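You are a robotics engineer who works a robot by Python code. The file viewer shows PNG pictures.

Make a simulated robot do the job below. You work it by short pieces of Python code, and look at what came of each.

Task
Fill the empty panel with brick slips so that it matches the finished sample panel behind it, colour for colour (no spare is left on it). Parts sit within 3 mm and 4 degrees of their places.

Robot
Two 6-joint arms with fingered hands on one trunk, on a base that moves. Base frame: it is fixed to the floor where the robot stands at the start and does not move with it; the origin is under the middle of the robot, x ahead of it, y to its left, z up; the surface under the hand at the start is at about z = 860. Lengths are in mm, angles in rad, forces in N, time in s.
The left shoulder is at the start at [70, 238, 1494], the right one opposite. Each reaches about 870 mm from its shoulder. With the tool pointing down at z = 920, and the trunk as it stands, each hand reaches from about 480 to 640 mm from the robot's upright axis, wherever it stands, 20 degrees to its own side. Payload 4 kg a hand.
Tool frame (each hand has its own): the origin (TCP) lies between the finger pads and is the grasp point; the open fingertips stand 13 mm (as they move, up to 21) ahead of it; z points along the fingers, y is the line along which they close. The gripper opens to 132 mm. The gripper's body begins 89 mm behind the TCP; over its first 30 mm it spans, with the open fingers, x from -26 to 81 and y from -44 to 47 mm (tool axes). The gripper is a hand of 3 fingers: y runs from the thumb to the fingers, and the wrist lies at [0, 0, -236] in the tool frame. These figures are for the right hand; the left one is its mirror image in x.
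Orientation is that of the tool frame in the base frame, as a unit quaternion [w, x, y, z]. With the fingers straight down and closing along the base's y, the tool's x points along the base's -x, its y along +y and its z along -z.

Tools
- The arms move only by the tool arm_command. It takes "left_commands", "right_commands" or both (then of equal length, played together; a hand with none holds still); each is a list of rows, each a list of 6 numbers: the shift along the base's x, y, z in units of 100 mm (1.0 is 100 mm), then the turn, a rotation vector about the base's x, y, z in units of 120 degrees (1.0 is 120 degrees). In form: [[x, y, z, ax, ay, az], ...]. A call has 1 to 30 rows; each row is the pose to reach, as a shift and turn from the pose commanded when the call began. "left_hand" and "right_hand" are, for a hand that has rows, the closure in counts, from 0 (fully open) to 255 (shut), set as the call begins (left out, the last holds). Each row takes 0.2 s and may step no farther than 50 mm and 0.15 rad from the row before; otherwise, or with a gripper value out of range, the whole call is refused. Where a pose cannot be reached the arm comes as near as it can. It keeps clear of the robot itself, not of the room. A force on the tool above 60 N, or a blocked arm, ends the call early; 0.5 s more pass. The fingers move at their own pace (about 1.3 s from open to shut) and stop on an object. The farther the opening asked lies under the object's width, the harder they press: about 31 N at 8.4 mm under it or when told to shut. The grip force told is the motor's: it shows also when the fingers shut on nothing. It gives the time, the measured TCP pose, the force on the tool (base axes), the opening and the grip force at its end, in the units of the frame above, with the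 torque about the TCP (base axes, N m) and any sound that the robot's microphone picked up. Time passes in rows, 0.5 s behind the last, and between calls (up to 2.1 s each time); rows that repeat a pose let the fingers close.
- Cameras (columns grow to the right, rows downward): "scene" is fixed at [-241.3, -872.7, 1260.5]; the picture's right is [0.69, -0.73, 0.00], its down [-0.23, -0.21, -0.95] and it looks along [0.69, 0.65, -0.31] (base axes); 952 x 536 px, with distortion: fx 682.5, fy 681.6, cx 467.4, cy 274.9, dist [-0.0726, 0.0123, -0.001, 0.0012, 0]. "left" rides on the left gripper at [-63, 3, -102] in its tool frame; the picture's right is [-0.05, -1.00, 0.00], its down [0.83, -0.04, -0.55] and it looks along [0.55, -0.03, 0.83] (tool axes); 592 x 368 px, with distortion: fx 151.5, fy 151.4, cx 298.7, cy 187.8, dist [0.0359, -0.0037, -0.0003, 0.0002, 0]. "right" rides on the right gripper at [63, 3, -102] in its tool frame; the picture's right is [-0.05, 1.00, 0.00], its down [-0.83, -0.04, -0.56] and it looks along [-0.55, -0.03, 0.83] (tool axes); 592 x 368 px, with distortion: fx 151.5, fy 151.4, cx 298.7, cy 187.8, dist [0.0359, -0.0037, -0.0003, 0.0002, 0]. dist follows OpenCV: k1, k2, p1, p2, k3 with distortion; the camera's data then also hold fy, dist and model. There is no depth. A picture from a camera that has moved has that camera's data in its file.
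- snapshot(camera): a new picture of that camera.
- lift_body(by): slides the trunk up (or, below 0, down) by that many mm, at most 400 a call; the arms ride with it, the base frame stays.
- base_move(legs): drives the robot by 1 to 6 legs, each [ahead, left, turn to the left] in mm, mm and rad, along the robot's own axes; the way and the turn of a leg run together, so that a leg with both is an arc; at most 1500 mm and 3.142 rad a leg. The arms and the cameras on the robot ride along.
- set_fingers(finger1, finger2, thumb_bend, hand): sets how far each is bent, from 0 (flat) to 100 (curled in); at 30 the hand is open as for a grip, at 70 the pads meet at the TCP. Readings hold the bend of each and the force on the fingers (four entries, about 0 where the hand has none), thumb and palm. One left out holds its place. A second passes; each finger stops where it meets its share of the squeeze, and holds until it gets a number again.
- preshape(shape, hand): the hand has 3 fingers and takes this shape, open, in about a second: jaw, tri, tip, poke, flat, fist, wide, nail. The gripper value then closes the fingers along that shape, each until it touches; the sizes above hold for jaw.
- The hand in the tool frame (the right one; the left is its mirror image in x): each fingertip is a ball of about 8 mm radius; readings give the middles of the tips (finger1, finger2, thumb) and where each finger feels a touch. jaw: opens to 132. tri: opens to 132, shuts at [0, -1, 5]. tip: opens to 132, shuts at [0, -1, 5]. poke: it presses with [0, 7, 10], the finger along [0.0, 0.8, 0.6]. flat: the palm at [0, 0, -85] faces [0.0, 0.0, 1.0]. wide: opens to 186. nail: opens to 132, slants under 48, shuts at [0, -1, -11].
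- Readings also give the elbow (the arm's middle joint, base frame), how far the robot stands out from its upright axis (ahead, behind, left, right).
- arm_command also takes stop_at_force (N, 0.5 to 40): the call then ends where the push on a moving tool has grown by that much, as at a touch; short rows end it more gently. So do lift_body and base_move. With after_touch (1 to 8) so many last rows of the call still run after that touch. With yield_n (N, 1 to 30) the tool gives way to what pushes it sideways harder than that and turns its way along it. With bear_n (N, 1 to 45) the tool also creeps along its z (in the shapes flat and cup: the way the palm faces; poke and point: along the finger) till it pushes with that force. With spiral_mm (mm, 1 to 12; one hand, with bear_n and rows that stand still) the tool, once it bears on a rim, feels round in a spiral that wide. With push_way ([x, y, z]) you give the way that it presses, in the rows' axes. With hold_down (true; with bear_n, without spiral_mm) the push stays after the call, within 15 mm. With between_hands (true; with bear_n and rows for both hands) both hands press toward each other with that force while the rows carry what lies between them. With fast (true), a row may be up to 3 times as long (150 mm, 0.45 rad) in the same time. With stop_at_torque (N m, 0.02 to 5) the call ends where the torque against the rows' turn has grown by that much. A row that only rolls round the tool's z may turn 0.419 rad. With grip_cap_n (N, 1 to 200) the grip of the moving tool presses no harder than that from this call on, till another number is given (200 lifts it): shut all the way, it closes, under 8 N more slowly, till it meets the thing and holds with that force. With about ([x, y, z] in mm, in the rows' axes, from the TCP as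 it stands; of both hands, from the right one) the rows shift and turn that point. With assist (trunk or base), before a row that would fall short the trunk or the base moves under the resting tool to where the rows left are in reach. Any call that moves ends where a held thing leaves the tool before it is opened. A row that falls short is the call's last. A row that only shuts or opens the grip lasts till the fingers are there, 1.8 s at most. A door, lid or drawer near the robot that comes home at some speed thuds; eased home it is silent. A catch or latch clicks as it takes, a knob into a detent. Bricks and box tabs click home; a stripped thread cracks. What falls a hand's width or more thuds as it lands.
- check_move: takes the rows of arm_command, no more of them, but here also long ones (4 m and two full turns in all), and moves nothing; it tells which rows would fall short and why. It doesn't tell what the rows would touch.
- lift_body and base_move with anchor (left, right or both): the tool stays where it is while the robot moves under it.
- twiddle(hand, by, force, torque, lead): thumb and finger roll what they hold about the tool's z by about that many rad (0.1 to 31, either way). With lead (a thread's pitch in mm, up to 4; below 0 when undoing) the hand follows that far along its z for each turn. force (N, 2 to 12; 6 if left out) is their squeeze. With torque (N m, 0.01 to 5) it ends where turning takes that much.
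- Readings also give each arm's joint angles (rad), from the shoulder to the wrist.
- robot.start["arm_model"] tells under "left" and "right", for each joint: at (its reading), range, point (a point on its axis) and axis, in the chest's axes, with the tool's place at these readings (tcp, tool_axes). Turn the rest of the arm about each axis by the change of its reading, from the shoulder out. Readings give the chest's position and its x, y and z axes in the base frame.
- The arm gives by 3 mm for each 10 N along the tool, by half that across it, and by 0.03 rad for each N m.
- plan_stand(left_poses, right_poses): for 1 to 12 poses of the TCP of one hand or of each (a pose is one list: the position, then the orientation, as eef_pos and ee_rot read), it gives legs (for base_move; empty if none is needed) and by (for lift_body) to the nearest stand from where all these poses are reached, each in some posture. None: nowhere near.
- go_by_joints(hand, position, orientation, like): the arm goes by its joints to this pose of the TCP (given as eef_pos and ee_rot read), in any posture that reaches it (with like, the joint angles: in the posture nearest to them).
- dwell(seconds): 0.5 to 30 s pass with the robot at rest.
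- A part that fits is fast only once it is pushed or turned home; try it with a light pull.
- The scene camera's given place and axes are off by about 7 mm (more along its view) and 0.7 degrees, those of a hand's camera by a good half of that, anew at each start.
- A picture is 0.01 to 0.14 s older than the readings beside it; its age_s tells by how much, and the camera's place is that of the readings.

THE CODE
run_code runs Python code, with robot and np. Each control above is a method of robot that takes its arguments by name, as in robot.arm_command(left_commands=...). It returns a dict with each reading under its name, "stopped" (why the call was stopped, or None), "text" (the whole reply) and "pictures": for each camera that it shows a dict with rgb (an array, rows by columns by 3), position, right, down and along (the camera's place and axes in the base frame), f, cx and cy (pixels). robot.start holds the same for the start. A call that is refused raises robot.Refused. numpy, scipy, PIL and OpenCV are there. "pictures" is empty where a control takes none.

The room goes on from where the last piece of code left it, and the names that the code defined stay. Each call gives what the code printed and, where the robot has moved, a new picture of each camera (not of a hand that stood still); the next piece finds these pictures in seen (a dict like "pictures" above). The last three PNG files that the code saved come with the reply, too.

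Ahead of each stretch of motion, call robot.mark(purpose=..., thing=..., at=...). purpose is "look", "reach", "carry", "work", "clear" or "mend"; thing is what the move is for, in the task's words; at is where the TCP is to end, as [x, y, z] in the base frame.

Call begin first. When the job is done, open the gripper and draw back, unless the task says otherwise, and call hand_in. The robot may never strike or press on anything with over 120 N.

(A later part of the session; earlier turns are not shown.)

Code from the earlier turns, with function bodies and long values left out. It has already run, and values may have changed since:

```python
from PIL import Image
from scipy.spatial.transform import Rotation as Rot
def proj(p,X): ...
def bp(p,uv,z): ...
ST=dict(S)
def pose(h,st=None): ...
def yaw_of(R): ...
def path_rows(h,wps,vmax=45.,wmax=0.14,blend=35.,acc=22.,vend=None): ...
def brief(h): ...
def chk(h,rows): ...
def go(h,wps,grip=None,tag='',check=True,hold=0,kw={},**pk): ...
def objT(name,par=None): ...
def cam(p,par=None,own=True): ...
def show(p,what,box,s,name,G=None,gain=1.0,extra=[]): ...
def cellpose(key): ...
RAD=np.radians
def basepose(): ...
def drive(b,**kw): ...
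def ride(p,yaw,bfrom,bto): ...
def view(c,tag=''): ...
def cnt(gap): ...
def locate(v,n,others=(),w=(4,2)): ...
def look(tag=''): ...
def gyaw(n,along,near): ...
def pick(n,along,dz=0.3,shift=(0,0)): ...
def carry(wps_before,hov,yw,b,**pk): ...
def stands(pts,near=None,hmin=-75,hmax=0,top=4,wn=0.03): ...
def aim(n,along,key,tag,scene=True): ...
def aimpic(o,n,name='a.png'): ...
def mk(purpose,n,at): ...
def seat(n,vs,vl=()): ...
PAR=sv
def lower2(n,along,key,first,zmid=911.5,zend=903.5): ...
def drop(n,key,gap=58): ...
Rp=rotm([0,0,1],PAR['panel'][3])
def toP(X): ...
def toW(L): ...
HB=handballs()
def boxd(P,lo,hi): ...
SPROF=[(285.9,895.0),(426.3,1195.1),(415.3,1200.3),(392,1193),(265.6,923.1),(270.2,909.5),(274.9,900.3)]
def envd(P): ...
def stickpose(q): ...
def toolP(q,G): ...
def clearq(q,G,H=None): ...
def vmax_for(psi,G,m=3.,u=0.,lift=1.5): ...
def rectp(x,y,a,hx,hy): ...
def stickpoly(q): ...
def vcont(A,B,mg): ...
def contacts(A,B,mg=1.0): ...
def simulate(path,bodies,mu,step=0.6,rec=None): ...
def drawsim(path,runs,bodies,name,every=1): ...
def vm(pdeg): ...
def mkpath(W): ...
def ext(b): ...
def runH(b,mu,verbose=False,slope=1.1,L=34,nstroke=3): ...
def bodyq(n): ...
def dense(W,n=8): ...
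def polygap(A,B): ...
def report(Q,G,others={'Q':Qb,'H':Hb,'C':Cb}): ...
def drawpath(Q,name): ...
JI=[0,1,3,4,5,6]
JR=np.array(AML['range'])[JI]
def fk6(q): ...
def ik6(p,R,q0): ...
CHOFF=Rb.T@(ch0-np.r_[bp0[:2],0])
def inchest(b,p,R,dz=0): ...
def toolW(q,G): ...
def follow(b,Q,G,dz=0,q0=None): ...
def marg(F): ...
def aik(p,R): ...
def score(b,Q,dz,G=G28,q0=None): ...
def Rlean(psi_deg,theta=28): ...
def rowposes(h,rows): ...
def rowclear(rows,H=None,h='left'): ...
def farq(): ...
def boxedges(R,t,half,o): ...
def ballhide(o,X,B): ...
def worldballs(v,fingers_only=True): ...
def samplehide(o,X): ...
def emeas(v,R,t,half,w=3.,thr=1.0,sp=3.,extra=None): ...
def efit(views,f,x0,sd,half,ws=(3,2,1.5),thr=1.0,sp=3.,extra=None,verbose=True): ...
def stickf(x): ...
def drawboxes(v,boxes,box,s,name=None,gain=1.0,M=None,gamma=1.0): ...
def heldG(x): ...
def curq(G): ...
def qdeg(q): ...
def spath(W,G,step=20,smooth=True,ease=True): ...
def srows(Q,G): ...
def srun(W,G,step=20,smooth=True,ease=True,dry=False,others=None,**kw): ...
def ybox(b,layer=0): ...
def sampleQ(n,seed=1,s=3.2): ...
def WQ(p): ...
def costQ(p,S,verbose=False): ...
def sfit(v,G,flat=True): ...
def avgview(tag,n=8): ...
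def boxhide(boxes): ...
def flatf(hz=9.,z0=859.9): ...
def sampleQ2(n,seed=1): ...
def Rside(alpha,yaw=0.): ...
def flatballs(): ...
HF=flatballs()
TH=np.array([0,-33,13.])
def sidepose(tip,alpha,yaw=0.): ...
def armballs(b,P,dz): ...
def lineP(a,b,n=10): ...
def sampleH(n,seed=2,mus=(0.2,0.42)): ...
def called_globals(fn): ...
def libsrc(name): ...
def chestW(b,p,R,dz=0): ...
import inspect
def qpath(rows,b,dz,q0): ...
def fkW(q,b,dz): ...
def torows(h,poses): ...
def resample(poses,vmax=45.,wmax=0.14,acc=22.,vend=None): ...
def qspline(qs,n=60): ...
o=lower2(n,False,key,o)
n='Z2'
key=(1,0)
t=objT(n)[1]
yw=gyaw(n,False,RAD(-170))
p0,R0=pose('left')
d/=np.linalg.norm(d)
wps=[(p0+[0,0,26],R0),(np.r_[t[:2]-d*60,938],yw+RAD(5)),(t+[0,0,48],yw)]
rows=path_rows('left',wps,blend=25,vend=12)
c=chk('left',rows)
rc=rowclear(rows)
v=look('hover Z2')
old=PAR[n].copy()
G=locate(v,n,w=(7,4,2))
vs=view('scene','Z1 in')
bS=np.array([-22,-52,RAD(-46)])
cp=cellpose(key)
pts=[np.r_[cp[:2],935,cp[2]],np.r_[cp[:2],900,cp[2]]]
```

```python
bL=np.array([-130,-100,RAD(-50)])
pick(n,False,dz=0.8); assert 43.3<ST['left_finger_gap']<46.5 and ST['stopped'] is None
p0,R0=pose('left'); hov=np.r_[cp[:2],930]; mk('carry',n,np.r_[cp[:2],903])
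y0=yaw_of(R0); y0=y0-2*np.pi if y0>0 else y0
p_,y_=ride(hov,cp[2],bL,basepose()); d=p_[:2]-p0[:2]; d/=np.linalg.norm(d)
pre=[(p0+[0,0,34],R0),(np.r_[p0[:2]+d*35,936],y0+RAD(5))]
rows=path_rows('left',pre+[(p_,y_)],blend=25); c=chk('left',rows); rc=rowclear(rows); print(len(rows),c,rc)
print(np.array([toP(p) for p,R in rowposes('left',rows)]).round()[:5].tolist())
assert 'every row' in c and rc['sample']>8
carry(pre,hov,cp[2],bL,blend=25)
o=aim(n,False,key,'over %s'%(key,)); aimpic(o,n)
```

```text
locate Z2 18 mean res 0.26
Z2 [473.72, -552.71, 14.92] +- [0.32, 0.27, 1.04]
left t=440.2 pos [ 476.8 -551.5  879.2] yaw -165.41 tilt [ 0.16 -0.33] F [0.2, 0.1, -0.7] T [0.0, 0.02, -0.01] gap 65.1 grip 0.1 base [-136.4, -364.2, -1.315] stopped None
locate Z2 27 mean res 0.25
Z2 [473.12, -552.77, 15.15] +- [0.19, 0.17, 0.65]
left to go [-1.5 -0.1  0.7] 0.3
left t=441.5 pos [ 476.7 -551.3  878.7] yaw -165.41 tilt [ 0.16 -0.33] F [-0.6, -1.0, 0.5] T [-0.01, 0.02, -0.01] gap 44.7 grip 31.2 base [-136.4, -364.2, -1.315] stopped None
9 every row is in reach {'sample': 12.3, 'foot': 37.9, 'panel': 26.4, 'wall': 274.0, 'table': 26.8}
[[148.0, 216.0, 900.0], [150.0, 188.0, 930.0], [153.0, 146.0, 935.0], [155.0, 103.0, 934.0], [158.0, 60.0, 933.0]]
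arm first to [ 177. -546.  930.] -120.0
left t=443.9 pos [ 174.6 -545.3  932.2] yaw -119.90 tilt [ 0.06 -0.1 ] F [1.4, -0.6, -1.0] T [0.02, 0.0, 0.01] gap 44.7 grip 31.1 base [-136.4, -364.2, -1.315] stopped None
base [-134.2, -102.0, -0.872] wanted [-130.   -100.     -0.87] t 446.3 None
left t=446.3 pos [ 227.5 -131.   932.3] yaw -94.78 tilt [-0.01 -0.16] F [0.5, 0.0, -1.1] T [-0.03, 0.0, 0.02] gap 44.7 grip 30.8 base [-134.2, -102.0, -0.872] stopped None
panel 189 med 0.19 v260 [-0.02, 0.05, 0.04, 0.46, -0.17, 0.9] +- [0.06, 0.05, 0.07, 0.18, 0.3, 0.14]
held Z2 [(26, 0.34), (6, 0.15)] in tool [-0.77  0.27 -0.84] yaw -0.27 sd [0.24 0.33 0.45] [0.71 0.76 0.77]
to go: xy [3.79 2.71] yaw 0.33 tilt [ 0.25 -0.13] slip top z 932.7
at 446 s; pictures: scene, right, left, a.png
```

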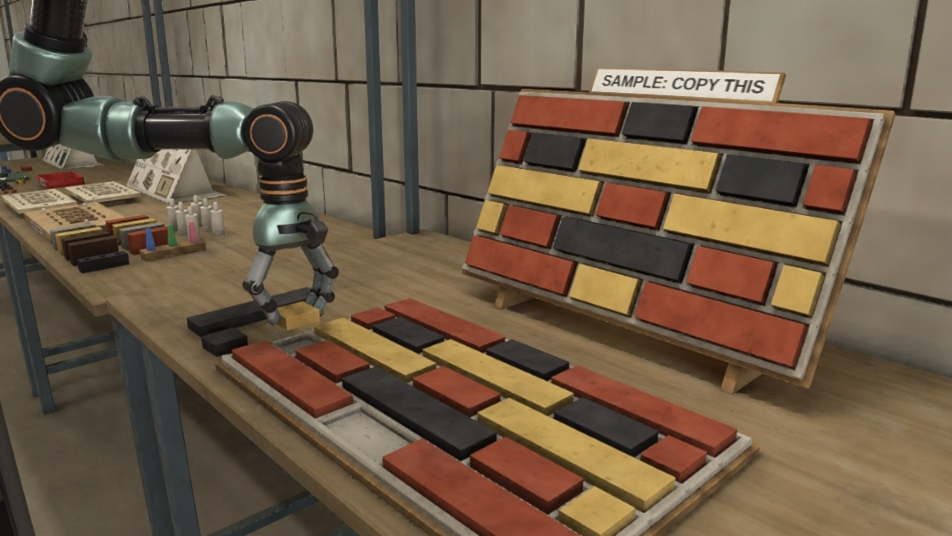

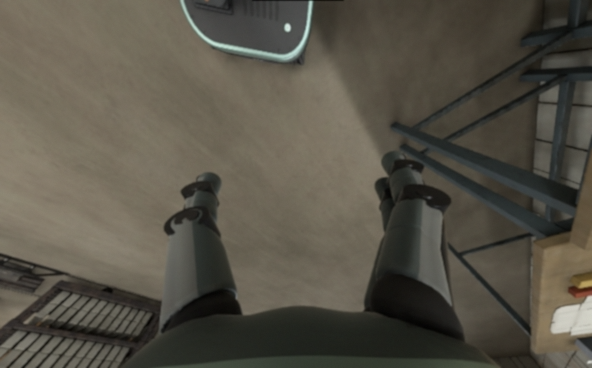

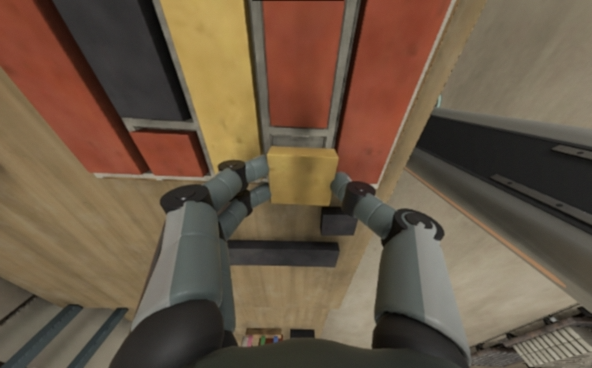

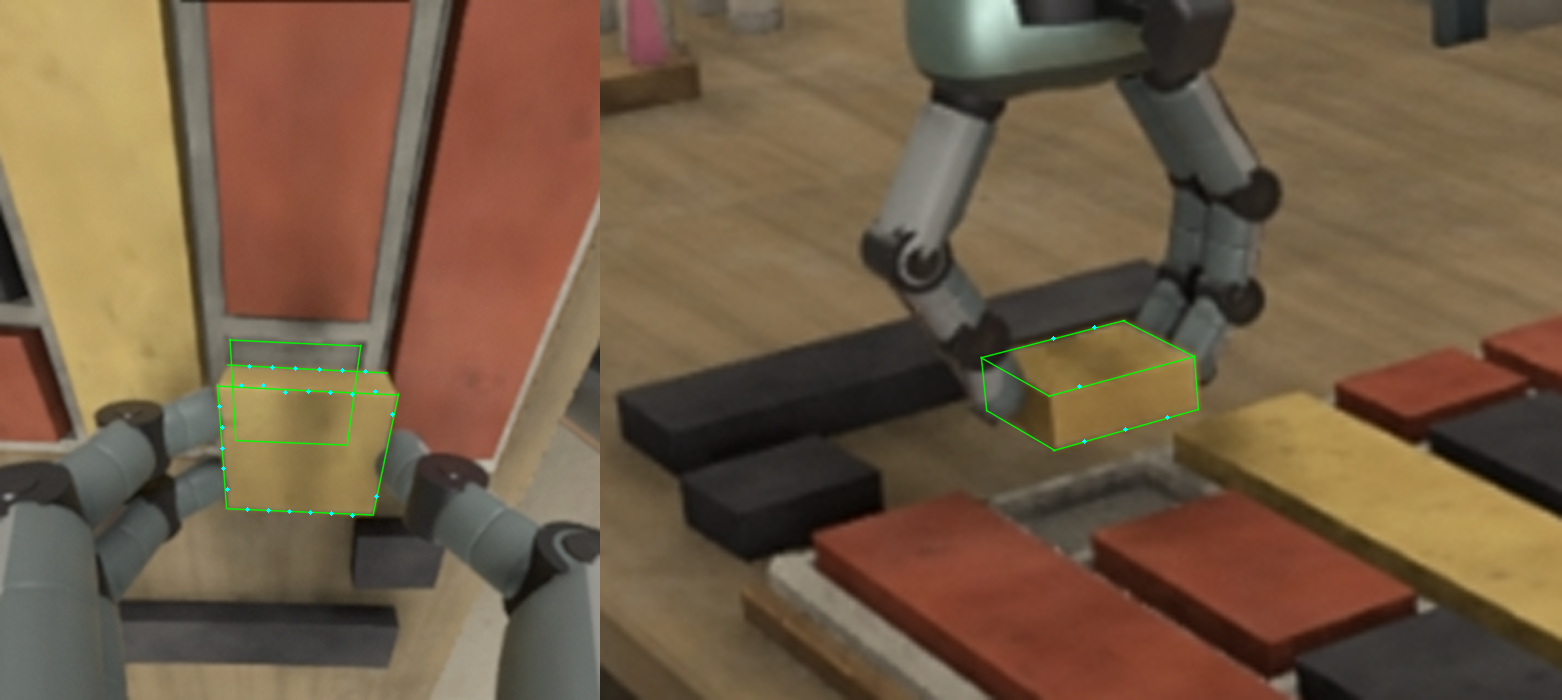

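```python
o=lower2(n,False,key,o)
if np.hypot(*o[3])<1.7 and abs(o[4])<RAD(1.2): drop(n,key)
else: aimpic(o,n)
```

```text
left t=447.6 pos [ 231.2 -131.   911.2] yaw -94.13 tilt [ 0.08 -0.08] F [0.0, -0.4, -0.5] T [-0.01, 0.0, 0.03] gap 44.7 grip 31.5 base [-134.2, -102.1, -0.872] stopped None
panel 199 med 0.22 v262 [-0.02, 0.05, 0.04, -1.02, 0.21, -0.85] +- [0.06, 0.05, 0.07, 0.16, 0.26, 0.11]
held Z2 [(26, 0.34), (7, 0.21)] in tool [-0.66  0.28 -0.49] yaw -0.03 sd [0.23 0.34 0.44] [0.68 0.76 0.77]
to go: xy [-0.32  1.87] yaw -0.42 tilt [ 0.19 -0.2 ] slip top z 911.7
left t=449.3 pos [ 230.  -129.5  904.4] yaw -94.62 tilt [ 0.16 -0.17] F [-0.5, 0.5, -0.8] T [-0.02, -0.02, 0.0] gap 44.7 grip 31.4 base [-134.2, -102.1, -0.872] stopped None
panel 198 med 0.2 v264 [-0.03, 0.03, 0.03, -0.45, -0.42, 0.43] +- [0.06, 0.05, 0.07, 0.15, 0.24, 0.1]
held Z2 [(26, 0.32), (6, 0.68)] in tool [-0.71  0.27 -0.51] yaw -0.1 sd [0.23 0.34 0.5 ] [0.68 0.77 0.85]
to go: xy [ 0.65 -0.31] yaw 0.17 tilt [-0.25 -0.06] slip top z 903.7
tool z 903.2
left t=450.9 pos [ 230.6 -129.4  902.9] yaw -94.62 tilt [ 0.16 -0.17] F [-1.8, -0.1, 1.2] T [0.02, -0.04, -0.02] gap 57.3 grip 0.0 base [-134.2, -102.1, -0.872] stopped None
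panel 193 med 0.22 v266 [-0.03, 0.01, 0.04, 0.24, -0.94, 0.17] +- [0.06, 0.05, 0.07, 0.15, 0.25, 0.1]
seat Z2 (1, 0) n 25 res 0.07 along/across [ 1. -0.] dz 0.1 yaw,roll,pitch [0.2 0.2 0.5]
at 451 s; pictures: scene, left
```

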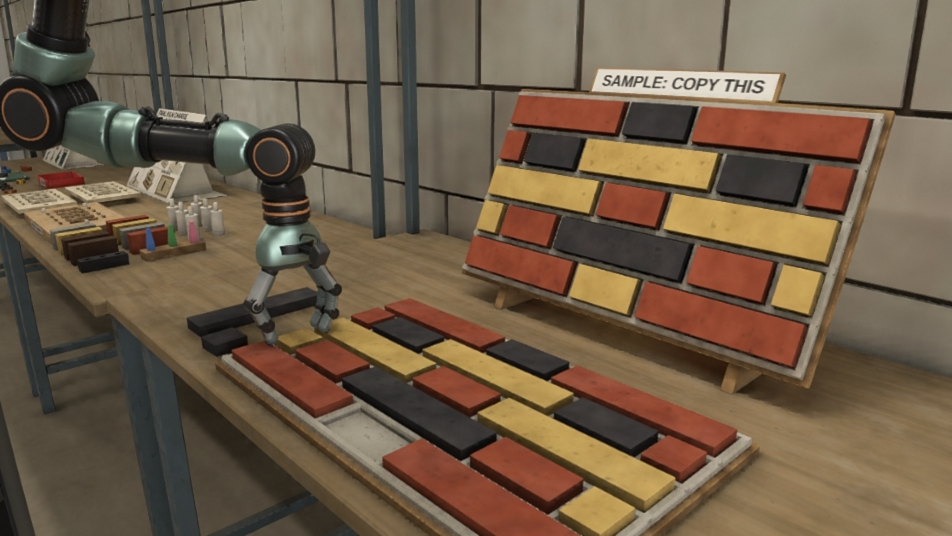

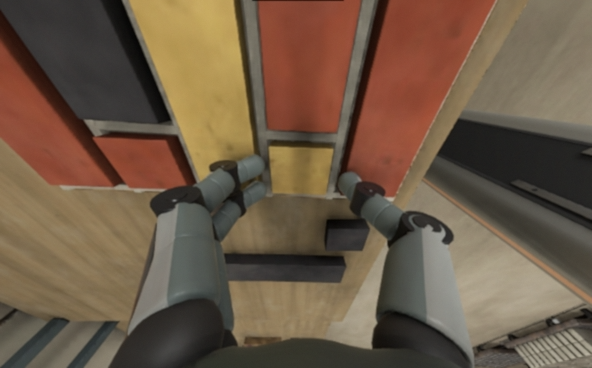

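```python
print(CHOFF, SPROF)
am=robot.start['arm_model']['left']; print(am)
print(ST['chest position'],ST['trunk travel left (down, up)'],ST['stands out'],ST['left_elbow'],ST['right_elbow'],ST['right_eef_pos'],ST['left_joint angles'])
o=fk6(np.array(ST['left_joint angles'])[JI]); print(o[2],o[3])
vs=view('scene','posts'); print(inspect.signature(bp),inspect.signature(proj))
for uv in ((374,237.5),(385,237),(407,233.5),(419,232.5)):
    X=bp(cam(vs),*uv,859.9) if len(inspect.signature(bp).parameters)>3 else bp(cam(vs),uv,859.9); print(uv,np.round(X),toP(np.array(X).ravel()).round())
```

```text
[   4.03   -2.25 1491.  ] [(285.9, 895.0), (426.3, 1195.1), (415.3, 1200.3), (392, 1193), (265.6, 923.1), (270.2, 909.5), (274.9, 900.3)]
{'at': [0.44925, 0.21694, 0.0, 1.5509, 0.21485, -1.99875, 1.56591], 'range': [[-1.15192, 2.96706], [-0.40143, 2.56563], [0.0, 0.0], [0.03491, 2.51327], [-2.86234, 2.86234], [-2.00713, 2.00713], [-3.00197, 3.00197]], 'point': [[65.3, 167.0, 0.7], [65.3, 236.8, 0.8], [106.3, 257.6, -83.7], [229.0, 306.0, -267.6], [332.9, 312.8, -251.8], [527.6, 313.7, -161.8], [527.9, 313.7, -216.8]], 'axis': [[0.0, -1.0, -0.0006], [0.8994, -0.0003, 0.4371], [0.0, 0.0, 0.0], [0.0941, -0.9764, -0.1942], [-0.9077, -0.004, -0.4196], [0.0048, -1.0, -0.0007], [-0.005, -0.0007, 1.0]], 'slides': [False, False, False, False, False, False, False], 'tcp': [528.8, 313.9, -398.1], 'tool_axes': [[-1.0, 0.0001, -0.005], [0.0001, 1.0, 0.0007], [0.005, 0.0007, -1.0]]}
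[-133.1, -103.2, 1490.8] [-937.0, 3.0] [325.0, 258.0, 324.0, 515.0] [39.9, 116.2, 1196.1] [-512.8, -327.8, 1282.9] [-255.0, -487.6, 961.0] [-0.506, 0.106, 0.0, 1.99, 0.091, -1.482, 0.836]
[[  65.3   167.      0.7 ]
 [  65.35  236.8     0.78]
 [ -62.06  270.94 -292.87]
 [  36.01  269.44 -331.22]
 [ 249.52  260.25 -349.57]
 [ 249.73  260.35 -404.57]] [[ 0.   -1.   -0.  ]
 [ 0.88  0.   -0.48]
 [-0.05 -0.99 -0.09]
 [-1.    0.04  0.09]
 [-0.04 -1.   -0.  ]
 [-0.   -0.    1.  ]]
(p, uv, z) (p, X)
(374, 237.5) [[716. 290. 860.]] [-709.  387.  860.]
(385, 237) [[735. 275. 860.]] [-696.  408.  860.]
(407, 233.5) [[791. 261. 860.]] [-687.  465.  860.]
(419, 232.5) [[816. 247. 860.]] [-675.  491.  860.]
at 451 s; pictures: none, as the robot has not moved
```

```python
def envall(P):
    P=np.atleast_2d(P); D=envd(P)
    D['post']=np.minimum(boxd(P,(-725,382,850),(-690,420,2000)),boxd(P,(-705,458,850),(-668,500,2000)))
    D['sign']=boxd(P,(-160,405,1190),(160,450,1250))
    D['shelf']=boxd(P,(-900,215,1380),(900,540,1430))
    D['table']=boxd(P,(-1500,-200,820),(1500,521,859.9))
    D['spare']=boxd(P,(-475,-150,850),(-310,85,878))
    return D
def qclear(q,b,dz,H,parts=False):
    o=fk6(q); p,R=chestW(b,o[0],o[1],dz); A=np.array(armballs(b,o[2],dz))
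    Xh=toP(p+H[:,:3]@R.T); Xa=toP(A[:,:3]); Dh=envall(Xh); Da=envall(Xa)
    h={k:float((d-H[:,3]).min()) for k,d in Dh.items()}; a={k:float((d-A[:,3]).min()) for k,d in Da.items()}
    if parts: return h,a
    return {k:min(h[k],a[k]) for k in h}
def small(D,lim=60): return {k:round(x) for k,x in D.items() if x<lim}
def sideW(tip,alpha,yaw=0.,th=None):
    R=Rside(alpha,yaw); th=TH if th is None else th; p=np.array(tip,float)-R@th
    return np.array(toW(p)).ravel(),Rp@R
def jm(q): return float(np.minimum(q-JR[:,0],JR[:,1]-q).min())
print(Rp.round(3),toP(objT('B1')[1]),toP(objT('C1')[1]))
q=np.array([.88,.62,.75,1.70,-1.33,-1.36])
for tip,al in (((-122,482,905),12),((-215,488,890),12),((-300,488,887),12),((-330,480,935),12),((-330,480,935),25),((-380,465,887),30),((-380,465,887),45),((-380,465,887),60)):
    q,e,P=ik6(*inchest(bS,*sideW(tip,al),-380),q); h,a=qclear(q,bS,-380,HF,True); print(tip,al,q.round(2),round(e,1),'hand',small(h),'arm',small(a))
```

```text
[[-0.08  1.    0.  ]
 [-1.   -0.08  0.  ]
 [ 0.    0.    1.  ]] [-438.47  -34.89  877.87] [-352.1  -127.39  877.87]
Traceback (most recent call last):
  File "code179", line 23, in <module>
    q,e,P=ik6(*inchest(bS,*sideW(tip,al),-380),q); h,a=qclear(q,bS,-380,HF,True); print(tip,al,q.round(2),round(e,1),'hand',small(h),'arm',small(a))
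                                                       ~~~~~~^^^^^^^^^^^^^^^^^^^
  File "code179", line 10, in qclear
    o=fk6(q); p,R=chestW(b,o[0],o[1],dz); A=np.array(armballs(b,o[2],dz))
                                            ~~~~~~~~^^^^^^^^^^^^^^^^^^^^^
ValueError: setting an array element with a sequence. The requested array has an inhomogeneous shape after 1 dimensions. The detected shape was (2,) + inhomogeneous part.
at 451 s; pictures: none, as the robot has not moved
```

```python
o=fk6(q); AB=armballs(bS,o[2],-380); print([np.shape(x) for x in AB]); print(AB)
```

```text
[(10, 4), (6, 3)]
(array([[ 482.13,   33.21,  969.23,   62.  ],
       [ 527.14,   18.2 ,  972.19,   52.  ],
       [ 572.14,    3.2 ,  975.16,   50.  ],
       [ 617.15,  -11.81,  978.13,   40.  ],
       [ 662.15,  -26.81,  981.09,   38.  ],
       [ 707.16,  -41.82,  984.06,   46.  ],
       [ 737.16,  -51.82,  986.04,   44.  ],
       [ 281.05,   52.72, 1069.02,   50.  ],
       [ 367.23,   44.36, 1026.25,   50.  ],
       [ 424.68,   38.78,  997.74,   50.  ]]), array([[ 144.67,   12.58, 1111.7 ],
       [ 194.87,   61.08, 1111.79],
       [ 482.13,   33.21,  969.23],
       [ 583.48,    7.35,  956.9 ],
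       [ 782.16,  -66.83,  989.  ],
       [ 777.92, -120.47,  977.61]]))
at 451 s; pictures: none, as the robot has not moved
```

```python
def qclear(q,b,dz,H,parts=False):
    o=fk6(q); p,R=chestW(b,o[0],o[1],dz); A=armballs(b,o[2],dz)[0]
    Xh=toP(p+H[:,:3]@R.T); Xa=toP(A[:,:3]); Dh=envall(Xh); Da=envall(Xa)
    h={k:float((d-H[:,3]).min()) for k,d in Dh.items()}; a={k:float((d-A[:,3]).min()) for k,d in Da.items()}
    if parts: return h,a
    return {k:min(h[k],a[k]) for k in h}
q=np.array([.88,.62,.75,1.70,-1.33,-1.36])
for tip,al in (((-122,482,905),12),((-215,488,890),12),((-300,488,887),12),((-330,480,935),12),((-330,480,935),25),((-380,465,887),30),((-380,465,887),45),((-380,465,887),60),((-380,465,887),75),((-380,465,887),90)):
    q,e,P=ik6(*inchest(bS,*sideW(tip,al),-380),q); h,a=qclear(q,bS,-380,HF,True); print(tip,al,q.round(2),round(e,1),'hand',small(h),'arm',small(a))
```

```text
(-122, 482, 905) 12 [ 0.88  0.62  0.75  1.7  -1.33 -1.36] 0.0 hand {'foot': 13, 'wall': 6, 'table': 36} arm {'wall': 59, 'table': 47}
(-215, 488, 890) 12 [ 0.79  0.78  0.71  1.86 -1.43 -1.45] 0.0 hand {'foot': 25, 'wall': 0, 'table': 21} arm {'wall': 54, 'table': 51}
(-300, 488, 887) 12 [ 0.76  0.91  0.6   1.97 -1.56 -1.55] 0.1 hand {'wall': 0, 'table': 18} arm {'wall': 55}
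(-330, 480, 935) 12 [ 0.68  1.02  0.75  2.09 -1.56 -1.44] 0.0 hand {'wall': 8, 'post': 53} arm {}
(-330, 480, 935) 25 [ 0.75  1.02  0.85  1.83 -1.59 -1.29] 0.0 hand {'wall': 8} arm {}
(-380, 465, 887) 30 [ 0.53  1.12  0.89  1.94 -1.55 -1.37] 0.1 hand {'wall': 23, 'post': 41, 'table': 18} arm {'post': 51}
(-380, 465, 887) 45 [ 0.65  1.07  1.    1.59 -1.65 -1.21] 0.0 hand {'wall': 23, 'table': 18} arm {}
(-380, 465, 887) 60 [ 0.8   0.96  1.05  1.2  -1.83 -1.13] 0.0 hand {'wall': 23, 'table': 18} arm {}
(-380, 465, 887) 75 [ 0.93  0.81  1.05  0.79 -1.99 -1.14] 0.0 hand {'wall': 23, 'table': 18} arm {}
(-380, 465, 887) 90 [ 1.02  0.65  1.    0.37 -2.01 -1.23] 25.7 hand {'sample': 34, 'wall': 14, 'table': 19} arm {'sample': 31}
at 451 s; pictures: none, as the robot has not moved
```

```python
import itertools,time
DZ=-380
t0=time.time(); res=[]
qE=np.array([0.75,1.02,0.85,1.83,-1.59,-1.29])
for u,v_,z,al,yw_ in itertools.product((-300,-350,-400),(150,230,310),(960,1020),(30,45,60),(0,25,50)):
    pW,RW=sideW((u,v_,z),al,yw_); q=qE.copy(); ok=True; mj=9; mc=999; qs=[]
    for dz in (-380,-285,-190,-95,0):
        q,e,P=ik6(*inchest(bS,pW,RW,dz),q)
        if e>1: ok=False; break
        mj=min(mj,jm(q)); mc=min(mc,min(qclear(q,bS,dz,HF).values())); qs.append(q)
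    if ok: res.append((min(mj*150,mc),mj,mc,(u,v_,z,al,yw_),qs[0].round(2),qs[-1].round(2)))
res.sort(key=lambda r:-r[0]); print(len(res),time.time()-t0)
for r in res[:15]: print(np.round(r[:3],2),r[3],r[4],r[5])
```

```text
2 5.229076147079468
[-3.92  0.04 -3.92] (-300, 310, 1020, 60, 0) [ 0.78  1.04  1.77  1.54 -1.97 -0.39] [-0.    0.8   1.59  1.2  -1.24 -0.9 ]
[-23.15   0.31 -23.15] (-300, 310, 960, 60, 0) [ 0.5   1.2   1.84  1.62 -1.69 -0.45] [ 0.03  0.67  1.42  1.13 -1.19 -1.04]
at 451 s; pictures: none, as the robot has not moved
```

```python
rng=np.random.default_rng(0); res=[]; t0=time.time()
lo=np.array([0.2,0.3,0.7,0.2,-1.8,-1.8]); hi=np.array([1.3,1.6,1.9,2.3,-0.5,1.2]); nn=0
while time.time()-t0<60:
    q0=lo+(hi-lo)*rng.random(6); c0=min(qclear(q0,bS,-380,HF).values())
    if c0<35: continue
    pW,RW=fkW(q0,bS,-380)
    if pW[2]>1150: continue
    nn+=1; q=q0.copy(); ok=True; mj=jm(q0); mc=c0
    for dz in (-285,-190,-95,0):
        q,e,P=ik6(*inchest(bS,pW,RW,dz),q)
        if e>1: ok=False; break
        mj=min(mj,jm(q)); mc=min(mc,min(qclear(q,bS,dz,HF).values()))
    if ok and mj>0.15 and mc>35 and q[2]>0.5: res.append((mj,mc,q0,q,pW,RW))
print(nn,len(res))
qcur=np.array(ST['left_joint angles'])[JI]
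res.sort(key=lambda r:np.linalg.norm(r[2]-qE)+np.linalg.norm(r[3]-qcur))
for r in res[:15]: print(np.round(r[:2],2),r[2].round(2),r[3].round(2),toP(r[4]).round(),(Rp.T@r[5][:,2]).round(2))
```

```text
186 57
[ 0.3  57.25] [ 0.3   1.39  1.79  0.98 -1.71 -0.13] [ 0.06  0.67  1.26  0.26 -1.08 -0.29] [-455.  438.  960.] [-0.15  0.47 -0.87]
[ 0.26 40.42] [ 0.45  1.3   1.61  1.59 -1.74 -0.49] [ 0.14  0.74  1.14  1.12 -1.23 -1.01] [-363.  368.  966.] [ 0.38  0.01 -0.93]
[ 0.37 37.9 ] [ 0.5   1.18  1.83  0.72 -1.64 -1.02] [ 0.04  0.66  1.4   0.15 -0.87 -0.99] [-388.  477. 1019.] [ 0.03  0.7  -0.72]
[ 0.58 57.05] [ 0.52  1.28  1.57  1.44 -1.43 -0.69] [ 0.14  0.78  1.14  1.23 -0.85 -1.22] [-340.  456. 1015.] [ 0.52  0.36 -0.78]
[ 0.32 62.66] [ 0.5   1.34  1.35  1.57 -1.69 -0.32] [ 0.29  0.81  0.8   1.25 -1.16 -0.88] [-421.  434.  976.] [ 0.43  0.11 -0.9 ]
[ 0.27 40.07] [ 0.38  1.14  1.87  0.84 -1.74 -0.98] [ 0.1   0.54  1.23  0.25 -0.94 -1.19] [-374.  424.  932.] [ 0.02  0.49 -0.87]
[ 0.45 41.9 ] [ 0.53  1.28  1.53  1.42 -1.56  0.34] [ 0.16  0.78  1.09  1.17 -0.96 -0.15] [-365.  447.  996.] [ 0.44  0.29 -0.85]
[ 0.5  37.81] [ 0.74  1.21  1.37  1.52 -1.51 -0.74] [ 0.19  0.87  1.04  1.61 -0.92 -1.36] [-342.  474. 1070.] [ 0.67  0.31 -0.67]
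[ 0.28 69.68] [ 0.49  1.28  1.42  1.6  -1.73 -0.02] [ 0.31  0.75  0.8   1.21 -1.22 -0.63] [-389.  404.  960.] [ 0.44  0.01 -0.9 ]
[ 0.31 38.  ] [ 0.46  1.27  1.47  1.72 -1.69 -0.74] [ 0.29  0.72  0.83  1.3  -1.28 -1.42] [-353.  378.  963.] [ 0.53 -0.07 -0.85]
[ 0.24 37.89] [ 0.58  1.23  1.71  2.03 -1.77 -0.34] [ 0.04  0.79  1.39  1.56 -1.42 -1.02] [-283.  262. 1048.] [ 0.62 -0.32 -0.72]
[ 0.45 67.77] [ 0.49  1.26  1.56  1.41 -1.56 -1.1 ] [ 0.2   0.73  1.04  1.11 -0.98 -1.63] [-356.  437.  974.] [ 0.43  0.26 -0.87]
[ 0.25 47.75] [ 0.87  1.14  1.3   1.43 -1.76 -1.24] [ 0.21  0.89  1.04  1.51 -1.08 -1.76] [-356.  455. 1064.] [ 0.62  0.2  -0.76]
[ 0.35 41.03] [ 0.47  1.23  1.88  2.06 -1.66 -0.35] [-0.    0.67  1.46  1.45 -1.44 -1.06] [-254.  213. 1021.] [ 0.59 -0.37 -0.72]
[ 0.23 40.43] [ 0.42  1.18  1.73  0.97 -1.78 -1.25] [ 0.16  0.61  1.12  0.44 -1.02 -1.5 ] [-404.  431.  931.] [ 0.02  0.37 -0.93]
at 451 s; pictures: none, as the robot has not moved
```

```python
DRAG=[((-390,420,965),62,0),((-330,470,940),28,5),((-240,482,925),14,6),((-122,482,905),12,6),((-215,488,890),12,6),((-290,486,887),20,6),((-350,460,887),40,6),((-375,400,887),60,0)]
for b in (bS,np.array([-22,-52,RAD(-52)]),np.array([-22,-52,RAD(-40)]),np.array([-30,-60,RAD(-46)])):
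  for dz in (-280,-330,-380):
    q=np.array([0.5,1.34,1.35,1.57,-1.69,-0.6]); out=[]; mc={}
    for tip,al,yw_ in DRAG:
        q,e,P=ik6(*inchest(b,*sideW(tip,al,yw_),dz),q); out.append((round(q[2],2),round(jm(q),2),round(e)))
        for k,x in qclear(q,b,dz,HF).items(): mc[k]=min(mc.get(k,999),x)
    print(b[:2],np.degrees(b[2]).round(),dz,' '.join('%.2f/%.2f/%d'%x for x in out),small(mc,45))
```

```text
[-22. -52.] -46.0 -280 1.34/0.34/0 1.00/0.67/0 0.85/0.75/0 0.70/0.66/0 0.62/0.59/0 0.71/0.67/0 1.06/0.69/0 1.41/0.58/0 {'foot': 5, 'wall': 13, 'table': 18}
[-22. -52.] -46.0 -330 1.34/0.21/0 1.06/0.65/0 0.97/0.77/0 0.87/0.84/0 0.82/0.76/0 0.87/0.69/0 1.14/0.65/0 1.45/0.52/0 {'foot': 5, 'wall': 13, 'table': 18}
[-22. -52.] -46.0 -380 1.30/0.05/0 1.10/0.60/0 1.05/0.76/0 0.98/0.83/0 0.95/0.77/0 0.97/0.69/0 1.17/0.59/0 1.46/0.41/0 {'foot': 5, 'wall': 13, 'table': 18, 'spare': 37}
[-22. -52.] -52.0 -280 1.38/0.69/33 1.06/0.41/0 0.94/0.58/0 0.85/0.82/0 0.76/0.69/0 0.81/0.65/0 1.13/0.62/0 1.43/0.87/29 {'foot': 5, 'wall': 13, 'table': 9}
[-22. -52.] -52.0 -330 1.34/0.37/26 1.11/0.04/1 1.06/0.52/0 0.99/0.91/0 0.93/0.64/0 0.95/0.56/0 1.17/0.26/2 1.46/0.63/44 {'foot': 5, 'wall': 13, 'table': 11}
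[-22. -52.] -52.0 -380 1.33/0.48/7 1.09/0.18/6 1.13/0.48/0 1.09/0.93/0 1.04/0.61/0 1.04/0.48/0 1.18/0.24/15 1.48/0.59/52 {'sample': 44, 'foot': 5, 'wall': 13, 'table': 14}
[-22. -52.] -40.0 -280 1.26/0.16/0 0.90/0.56/0 0.71/0.67/0 0.41/0.38/0 0.32/0.28/0 0.54/0.51/0 0.97/0.56/0 1.34/0.35/0 {'sample': 45, 'foot': 5, 'wall': 13, 'table': 18}
[-22. -52.] -40.0 -330 1.26/0.05/0 0.98/0.52/0 0.86/0.68/0 0.69/0.65/0 0.67/0.63/0 0.75/0.61/0 1.05/0.50/0 1.37/0.26/0 {'foot': 5, 'wall': 13, 'table': 18}
[-22. -52.] -40.0 -380 1.22/0.00/18 1.01/0.46/0 0.95/0.66/0 0.82/0.78/0 0.82/0.69/0 0.86/0.59/0 1.09/0.43/0 1.38/0.16/0 {'foot': 5, 'wall': 13, 'table': 18, 'spare': 42}
[-30. -60.] -46.0 -280 1.30/0.32/0 0.93/0.63/0 0.77/0.71/0 0.62/0.59/0 0.51/0.47/0 0.61/0.57/0 1.00/0.66/0 1.37/0.57/0 {'foot': 5, 'wall': 13, 'table': 18}
[-30. -60.] -46.0 -330 1.29/0.19/0 1.00/0.61/0 0.91/0.73/0 0.81/0.78/0 0.75/0.71/0 0.79/0.65/0 1.08/0.62/0 1.40/0.50/0 {'foot': 5, 'wall': 13, 'table': 18}
[-30. -60.] -46.0 -380 1.25/0.04/0 1.03/0.56/0 0.99/0.73/0 0.93/0.81/0 0.88/0.74/0 0.90/0.65/0 1.12/0.56/0 1.41/0.39/0 {'foot': 5, 'wall': 13, 'table': 18, 'spare': 39}
at 451 s; pictures: none, as the robot has not moved
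```

```python
for tip,al in (((-390,420,965),62),((-385,400,975),62),((-380,410,985),58),((-375,420,990),55)):
    pA,RA=sideW(tip,al,5); q=np.array([0.29,0.81,0.8,1.25,-1.16,-1.2]); s=''
    for dz in (0,-100,-200,-300):
        q,e,P=ik6(*inchest(bS,pA,RA,dz),q); s+=' %.2f/%.2f/%d'%(q[2],jm(q),e); 
        if dz in(0,-300): s+=str(q.round(2))+str(small(qclear(q,bS,dz,HB),70))
    print(tip,al,toP(pA).round(),s)
p0,R0=pose('left'); pl=p0+[0,0,55]
pr,yr_=ride(pl,yaw_of(R0),basepose(),bS); print('after drive',pr.round(),toP(pr).round(),np.degrees(yr_))
```

```text
(-390, 420, 965) 62 [-367.  422.  992.]  0.87/0.76/0[ 0.34  0.76  0.87  1.21 -1.24 -1.36]{'sample': 56} 1.19/0.65/0 1.34/0.55/0 1.39/0.36/0[ 0.46  1.18  1.39  1.49 -1.65 -0.85]{'sample': 56}
(-385, 400, 975) 62 [-362.  402. 1002.]  1.05/0.78/0[ 0.21  0.8   1.05  1.25 -1.23 -1.24]{'sample': 38} 1.32/0.70/0 1.46/0.64/0 1.49/0.45/0[ 0.35  1.29  1.49  1.62 -1.56 -0.78]{'sample': 38}
(-380, 410, 985) 58 [-359.  412. 1014.]  1.00/0.78/0[ 0.24  0.81  1.    1.34 -1.22 -1.31]{'sample': 41, 'shelf': 69} 1.28/0.72/0 1.42/0.66/0 1.44/0.47/0[ 0.38  1.28  1.44  1.66 -1.54 -0.82]{'sample': 41}
(-375, 420, 990) 55 [-355.  422. 1020.]  0.93/0.78/0[ 0.28  0.81  0.93  1.39 -1.23 -1.37]{'sample': 44, 'shelf': 66} 1.22/0.72/0 1.36/0.65/0 1.39/0.46/0[ 0.43  1.24  1.39  1.66 -1.55 -0.85]{'sample': 44}
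after drive [343. -53. 959.] [-338.   43.  959.] -90.7301898701653
at 451 s; pictures: none, as the robot has not moved
```

```python
def curdz(): return ST['chest position'][2]-1491.0
def fullchk(rows,H,b=None,dz=None,sub=3,poses=None,q0=None,lim=45):
    from scipy.spatial.transform import Slerp
    b=basepose() if b is None else b; dz=curdz() if dz is None else dz
    q=np.array(ST['left_joint angles'])[JI] if q0 is None else np.array(q0)
    ps=([pose('left')]+list(rowposes('left',rows))) if poses is None else poses
    mc={}; mj=9; me=0; ms=0; qp=q.copy()
    for (pa,Ra),(pb,Rb) in zip(ps[:-1],ps[1:]):
        for f in np.arange(1,sub+1)/sub:
            p=pa+(pb-pa)*f; R=Rot.from_rotvec(Rot.from_matrix(Rb@Ra.T).as_rotvec()*f).as_matrix()@Ra
            q,e,P=ik6(*inchest(b,p,R,dz),q); me=max(me,e); mj=min(mj,jm(q))
            for k,x in qclear(q,b,dz,H).items(): mc[k]=min(mc.get(k,999),x)
        ms=max(ms,np.abs(q-qp).max()); qp=q.copy()
    return dict(clear=small(mc,lim),jm=round(mj,2),err=round(me,1),jstep=round(ms,2),q=q.round(2).tolist())
pA,RA=sideW((-395,415,965),62,5)
robot.mark(purpose='clear',thing='yellow quarter brick slip',at=[int(x) for x in pl])
go('left',[(pl,R0)]); assert ST['stopped'] is None
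robot.mark(purpose='reach',thing='yellow half brick slip',at=[int(x) for x in pA])
drive(bS); brief('left')
Rm=Rot.from_rotvec(Rot.from_matrix(RA@pose('left')[1].T).as_rotvec()*0.6).as_matrix()@pose('left')[1]
wpsA=[(np.array(toW([-400,230,980])).ravel(),Rm),(pA,RA)]
rows=path_rows('left',wpsA,blend=80); print(len(rows),chk('left',rows),fullchk(rows,HB))
```

```text
left t=451.8 pos [ 230.7 -130.8  957.4] yaw -94.62 tilt [ 0.07 -0.25] F [-0.6, -0.5, 0.2] T [0.01, -0.01, 0.04] gap 57.8 grip 0.1 base [-134.2, -102.1, -0.872] stopped None
base [-18.0, -47.2, -0.799] wanted [-22.  -52.   -0.8] t 453.7 None
left t=453.7 pos [347.3 -52.3 956.6] yaw -90.65 tilt [ 0.16 -0.  ] F [1.0, -0.7, -0.4] T [0.0, 0.01, 0.03] gap 57.8 grip 0.1 base [-18.0, -47.2, -0.799] stopped None
13 every row is in reach {'clear': {'sample': 42}, 'jm': 0.36, 'err': np.float64(0.1), 'jstep': np.float64(0.3), 'q': [0.29, 0.76, 0.93, 1.22, -1.24, -1.32]}
at 454 s; pictures: scene, right, left
```

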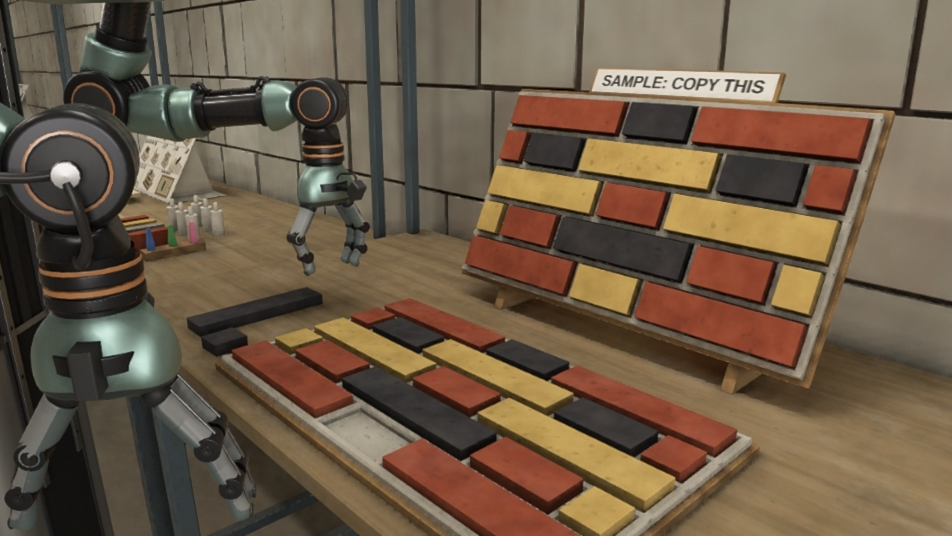

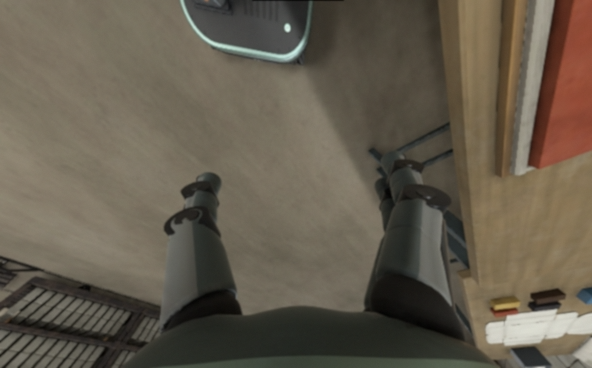

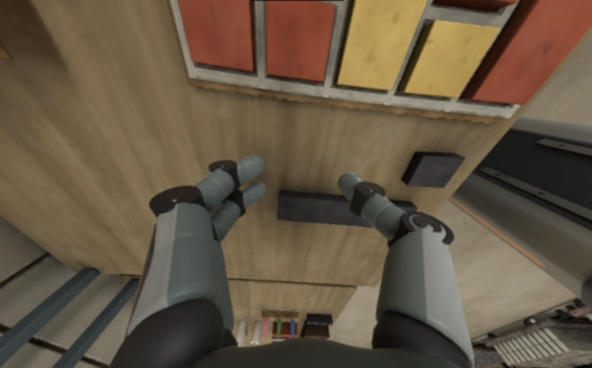

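```python
go('left',wpsA,blend=80); print(ST['left_joint angles'],ST['chest position'],ST['left_elbow'],ST['right_eef_pos'],ST['right_elbow'])
vA=avgview('A',6)
Image.fromarray(np.clip(vA['rgb'].astype(float)*1.4,0,255).astype(np.uint8)).resize((592*3,368*3),Image.LANCZOS).save('a.png')
```

```text
left t=456.8 pos [718.2 -48.1 993. ] yaw -179.59 tilt [-28.02   0.02] F [-0.1, -0.4, -0.2] T [-0.04, -0.02, -0.01] gap 57.8 grip 0.1 base [-18.1, -47.4, -0.799] stopped None
[0.264, 0.782, 0.0, 0.962, 1.243, -1.236, -1.309] [-17.1, -51.3, 1491.6] [426.2, 154.8, 1280.7] [-111.8, -443.1, 961.1] [-382.2, -305.7, 1280.8]
at 457 s; pictures: scene, left, a.png
```

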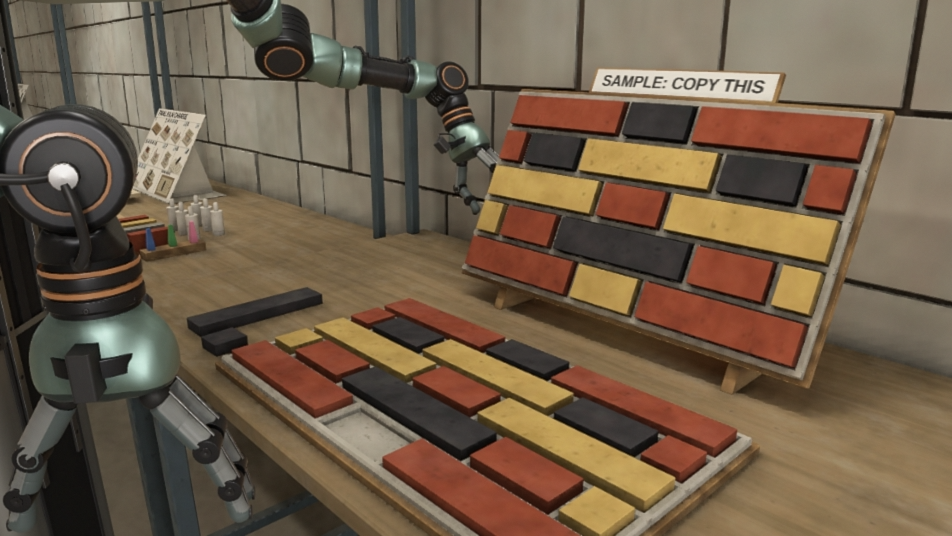

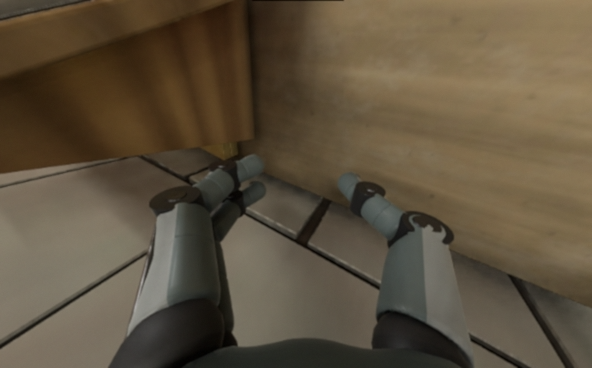

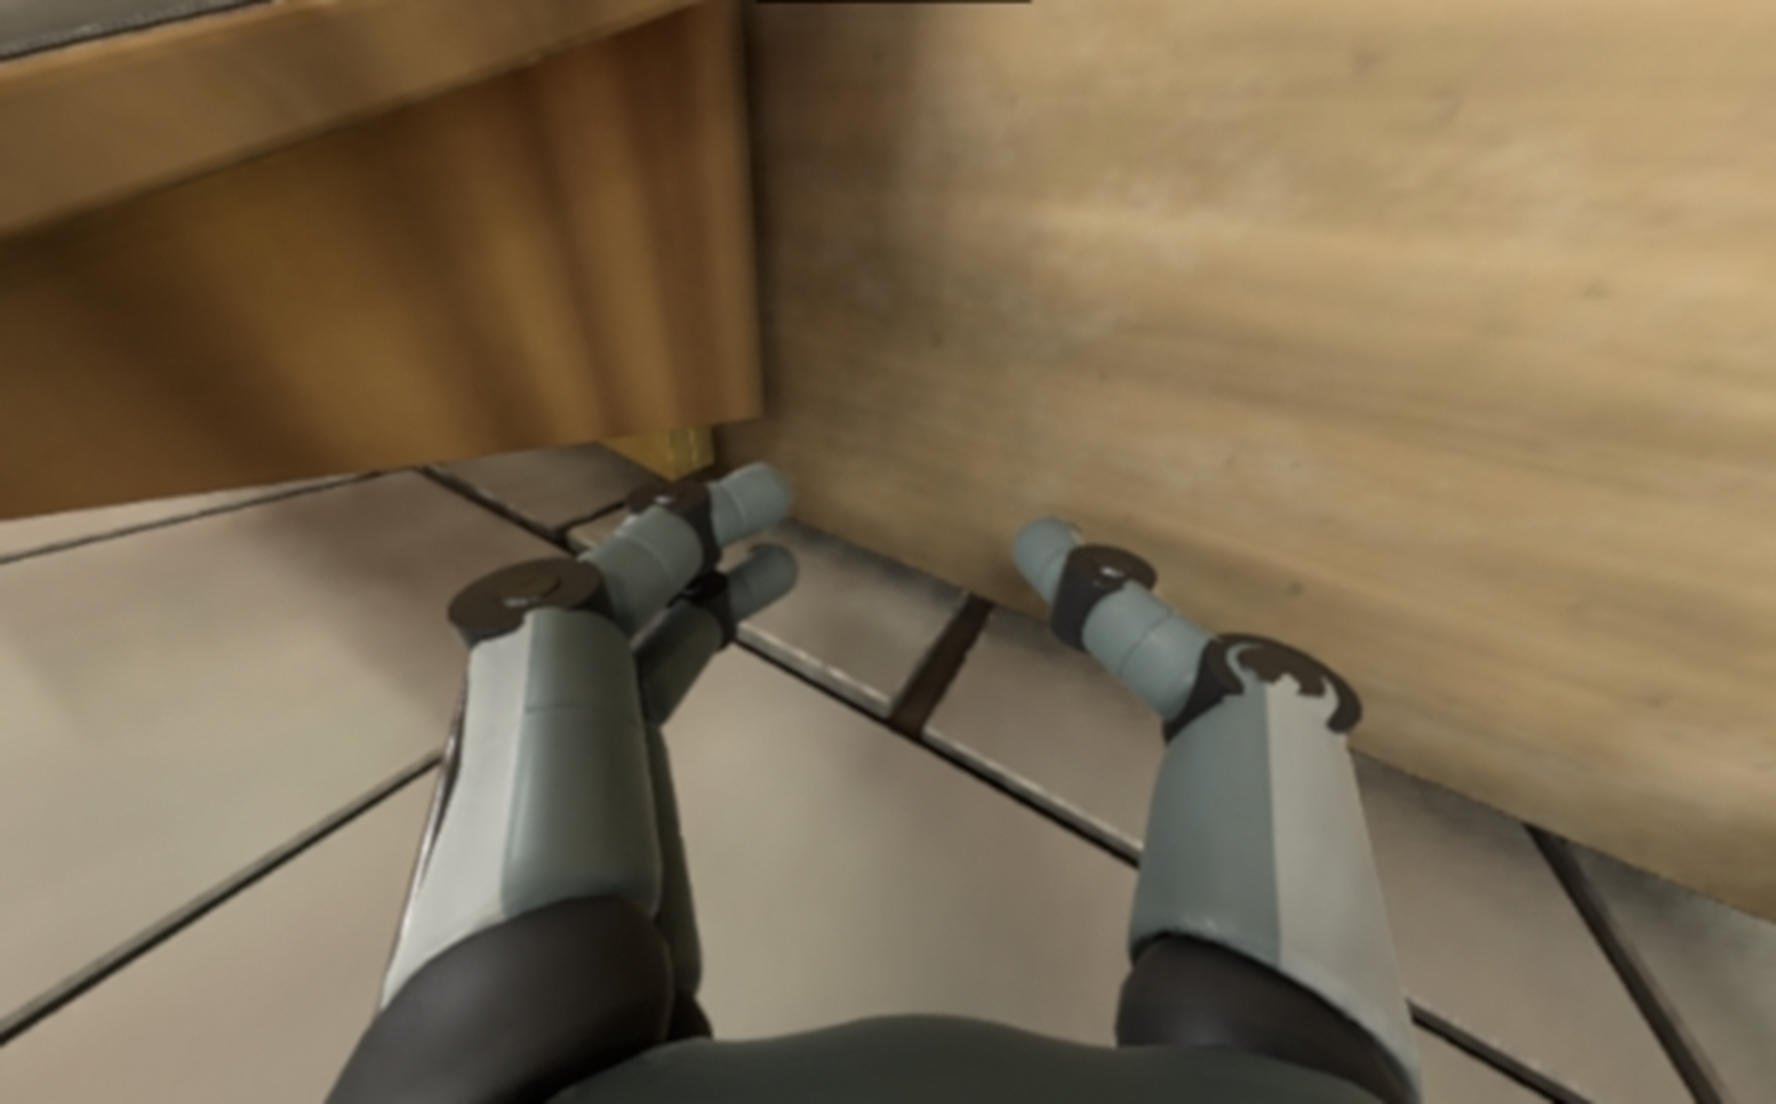

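```python
from PIL import ImageDraw
def plines(v,segs,box,s,name=None,gain=1.5,gamma=1.0,cols=None):
    im=np.clip((v['rgb']/255.)**gamma*gain,0,1)*255
    I=Image.fromarray(im.astype(np.uint8)).crop(box).resize((int((box[2]-box[0])*s),int((box[3]-box[1])*s)),Image.BICUBIC); d=ImageDraw.Draw(I); c=cam(v)
    for i,(a,b) in enumerate(segs):
        X=np.array([np.ravel(toW(p)) for p in np.linspace(np.array(a,float),np.array(b,float),30)])
        uv=np.array([np.ravel(proj(c,x)) for x in X]); pts=[((x+0.5-box[0])*s,(y+0.5-box[1])*s) for x,y in uv]
        d.line(pts,fill=(0,255,0) if cols is None else cols[i],width=1)
    if name: I.save(name)
    return np.array(I)
def boxsegs(u,v_,ang,z0,z1,hx=50,hy=25):
    c,s=np.cos(ang),np.sin(ang); C=[(u+c*a-s*b,v_+s*a+c*b) for a,b in((-hx,-hy),(hx,-hy),(hx,hy),(-hx,hy))]; S=[]
    for i in range(4):
        a,b=C[i],C[(i+1)%4]; S+=[((*a,z0),(*b,z0)),((*a,z1),(*b,z1)),((*a,z0),(*a,z1))]
    return S
ENV=[((-209,271.5,859.9),(-209,454,859.9)),((-209,454,859.9),(-209,415,1170)),((-700,521,859.9),(100,521,859.9))]
S=ENV+boxsegs(-108,477,RAD(-3),859.9,877.9)+boxsegs(-108,477,RAD(-3),877.9,895.9)
i1=plines(vA,S,(170,110,290,190),10,None,gain=2.2,gamma=0.9); i2=plines(vA,[],(170,110,290,190),10,None,gain=2.2,gamma=0.9)
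Image.fromarray(np.vstack([i1,i2])).save('a.png'); plines(vA,S,(0,0,592,368),3,'b.png')
print(toP(np.array(vA['position'])) if 'position' in vA else vA.keys())
```

```text
[-412.16  350.   1084.2 ]
at 457 s; pictures: a.png, b.png
```

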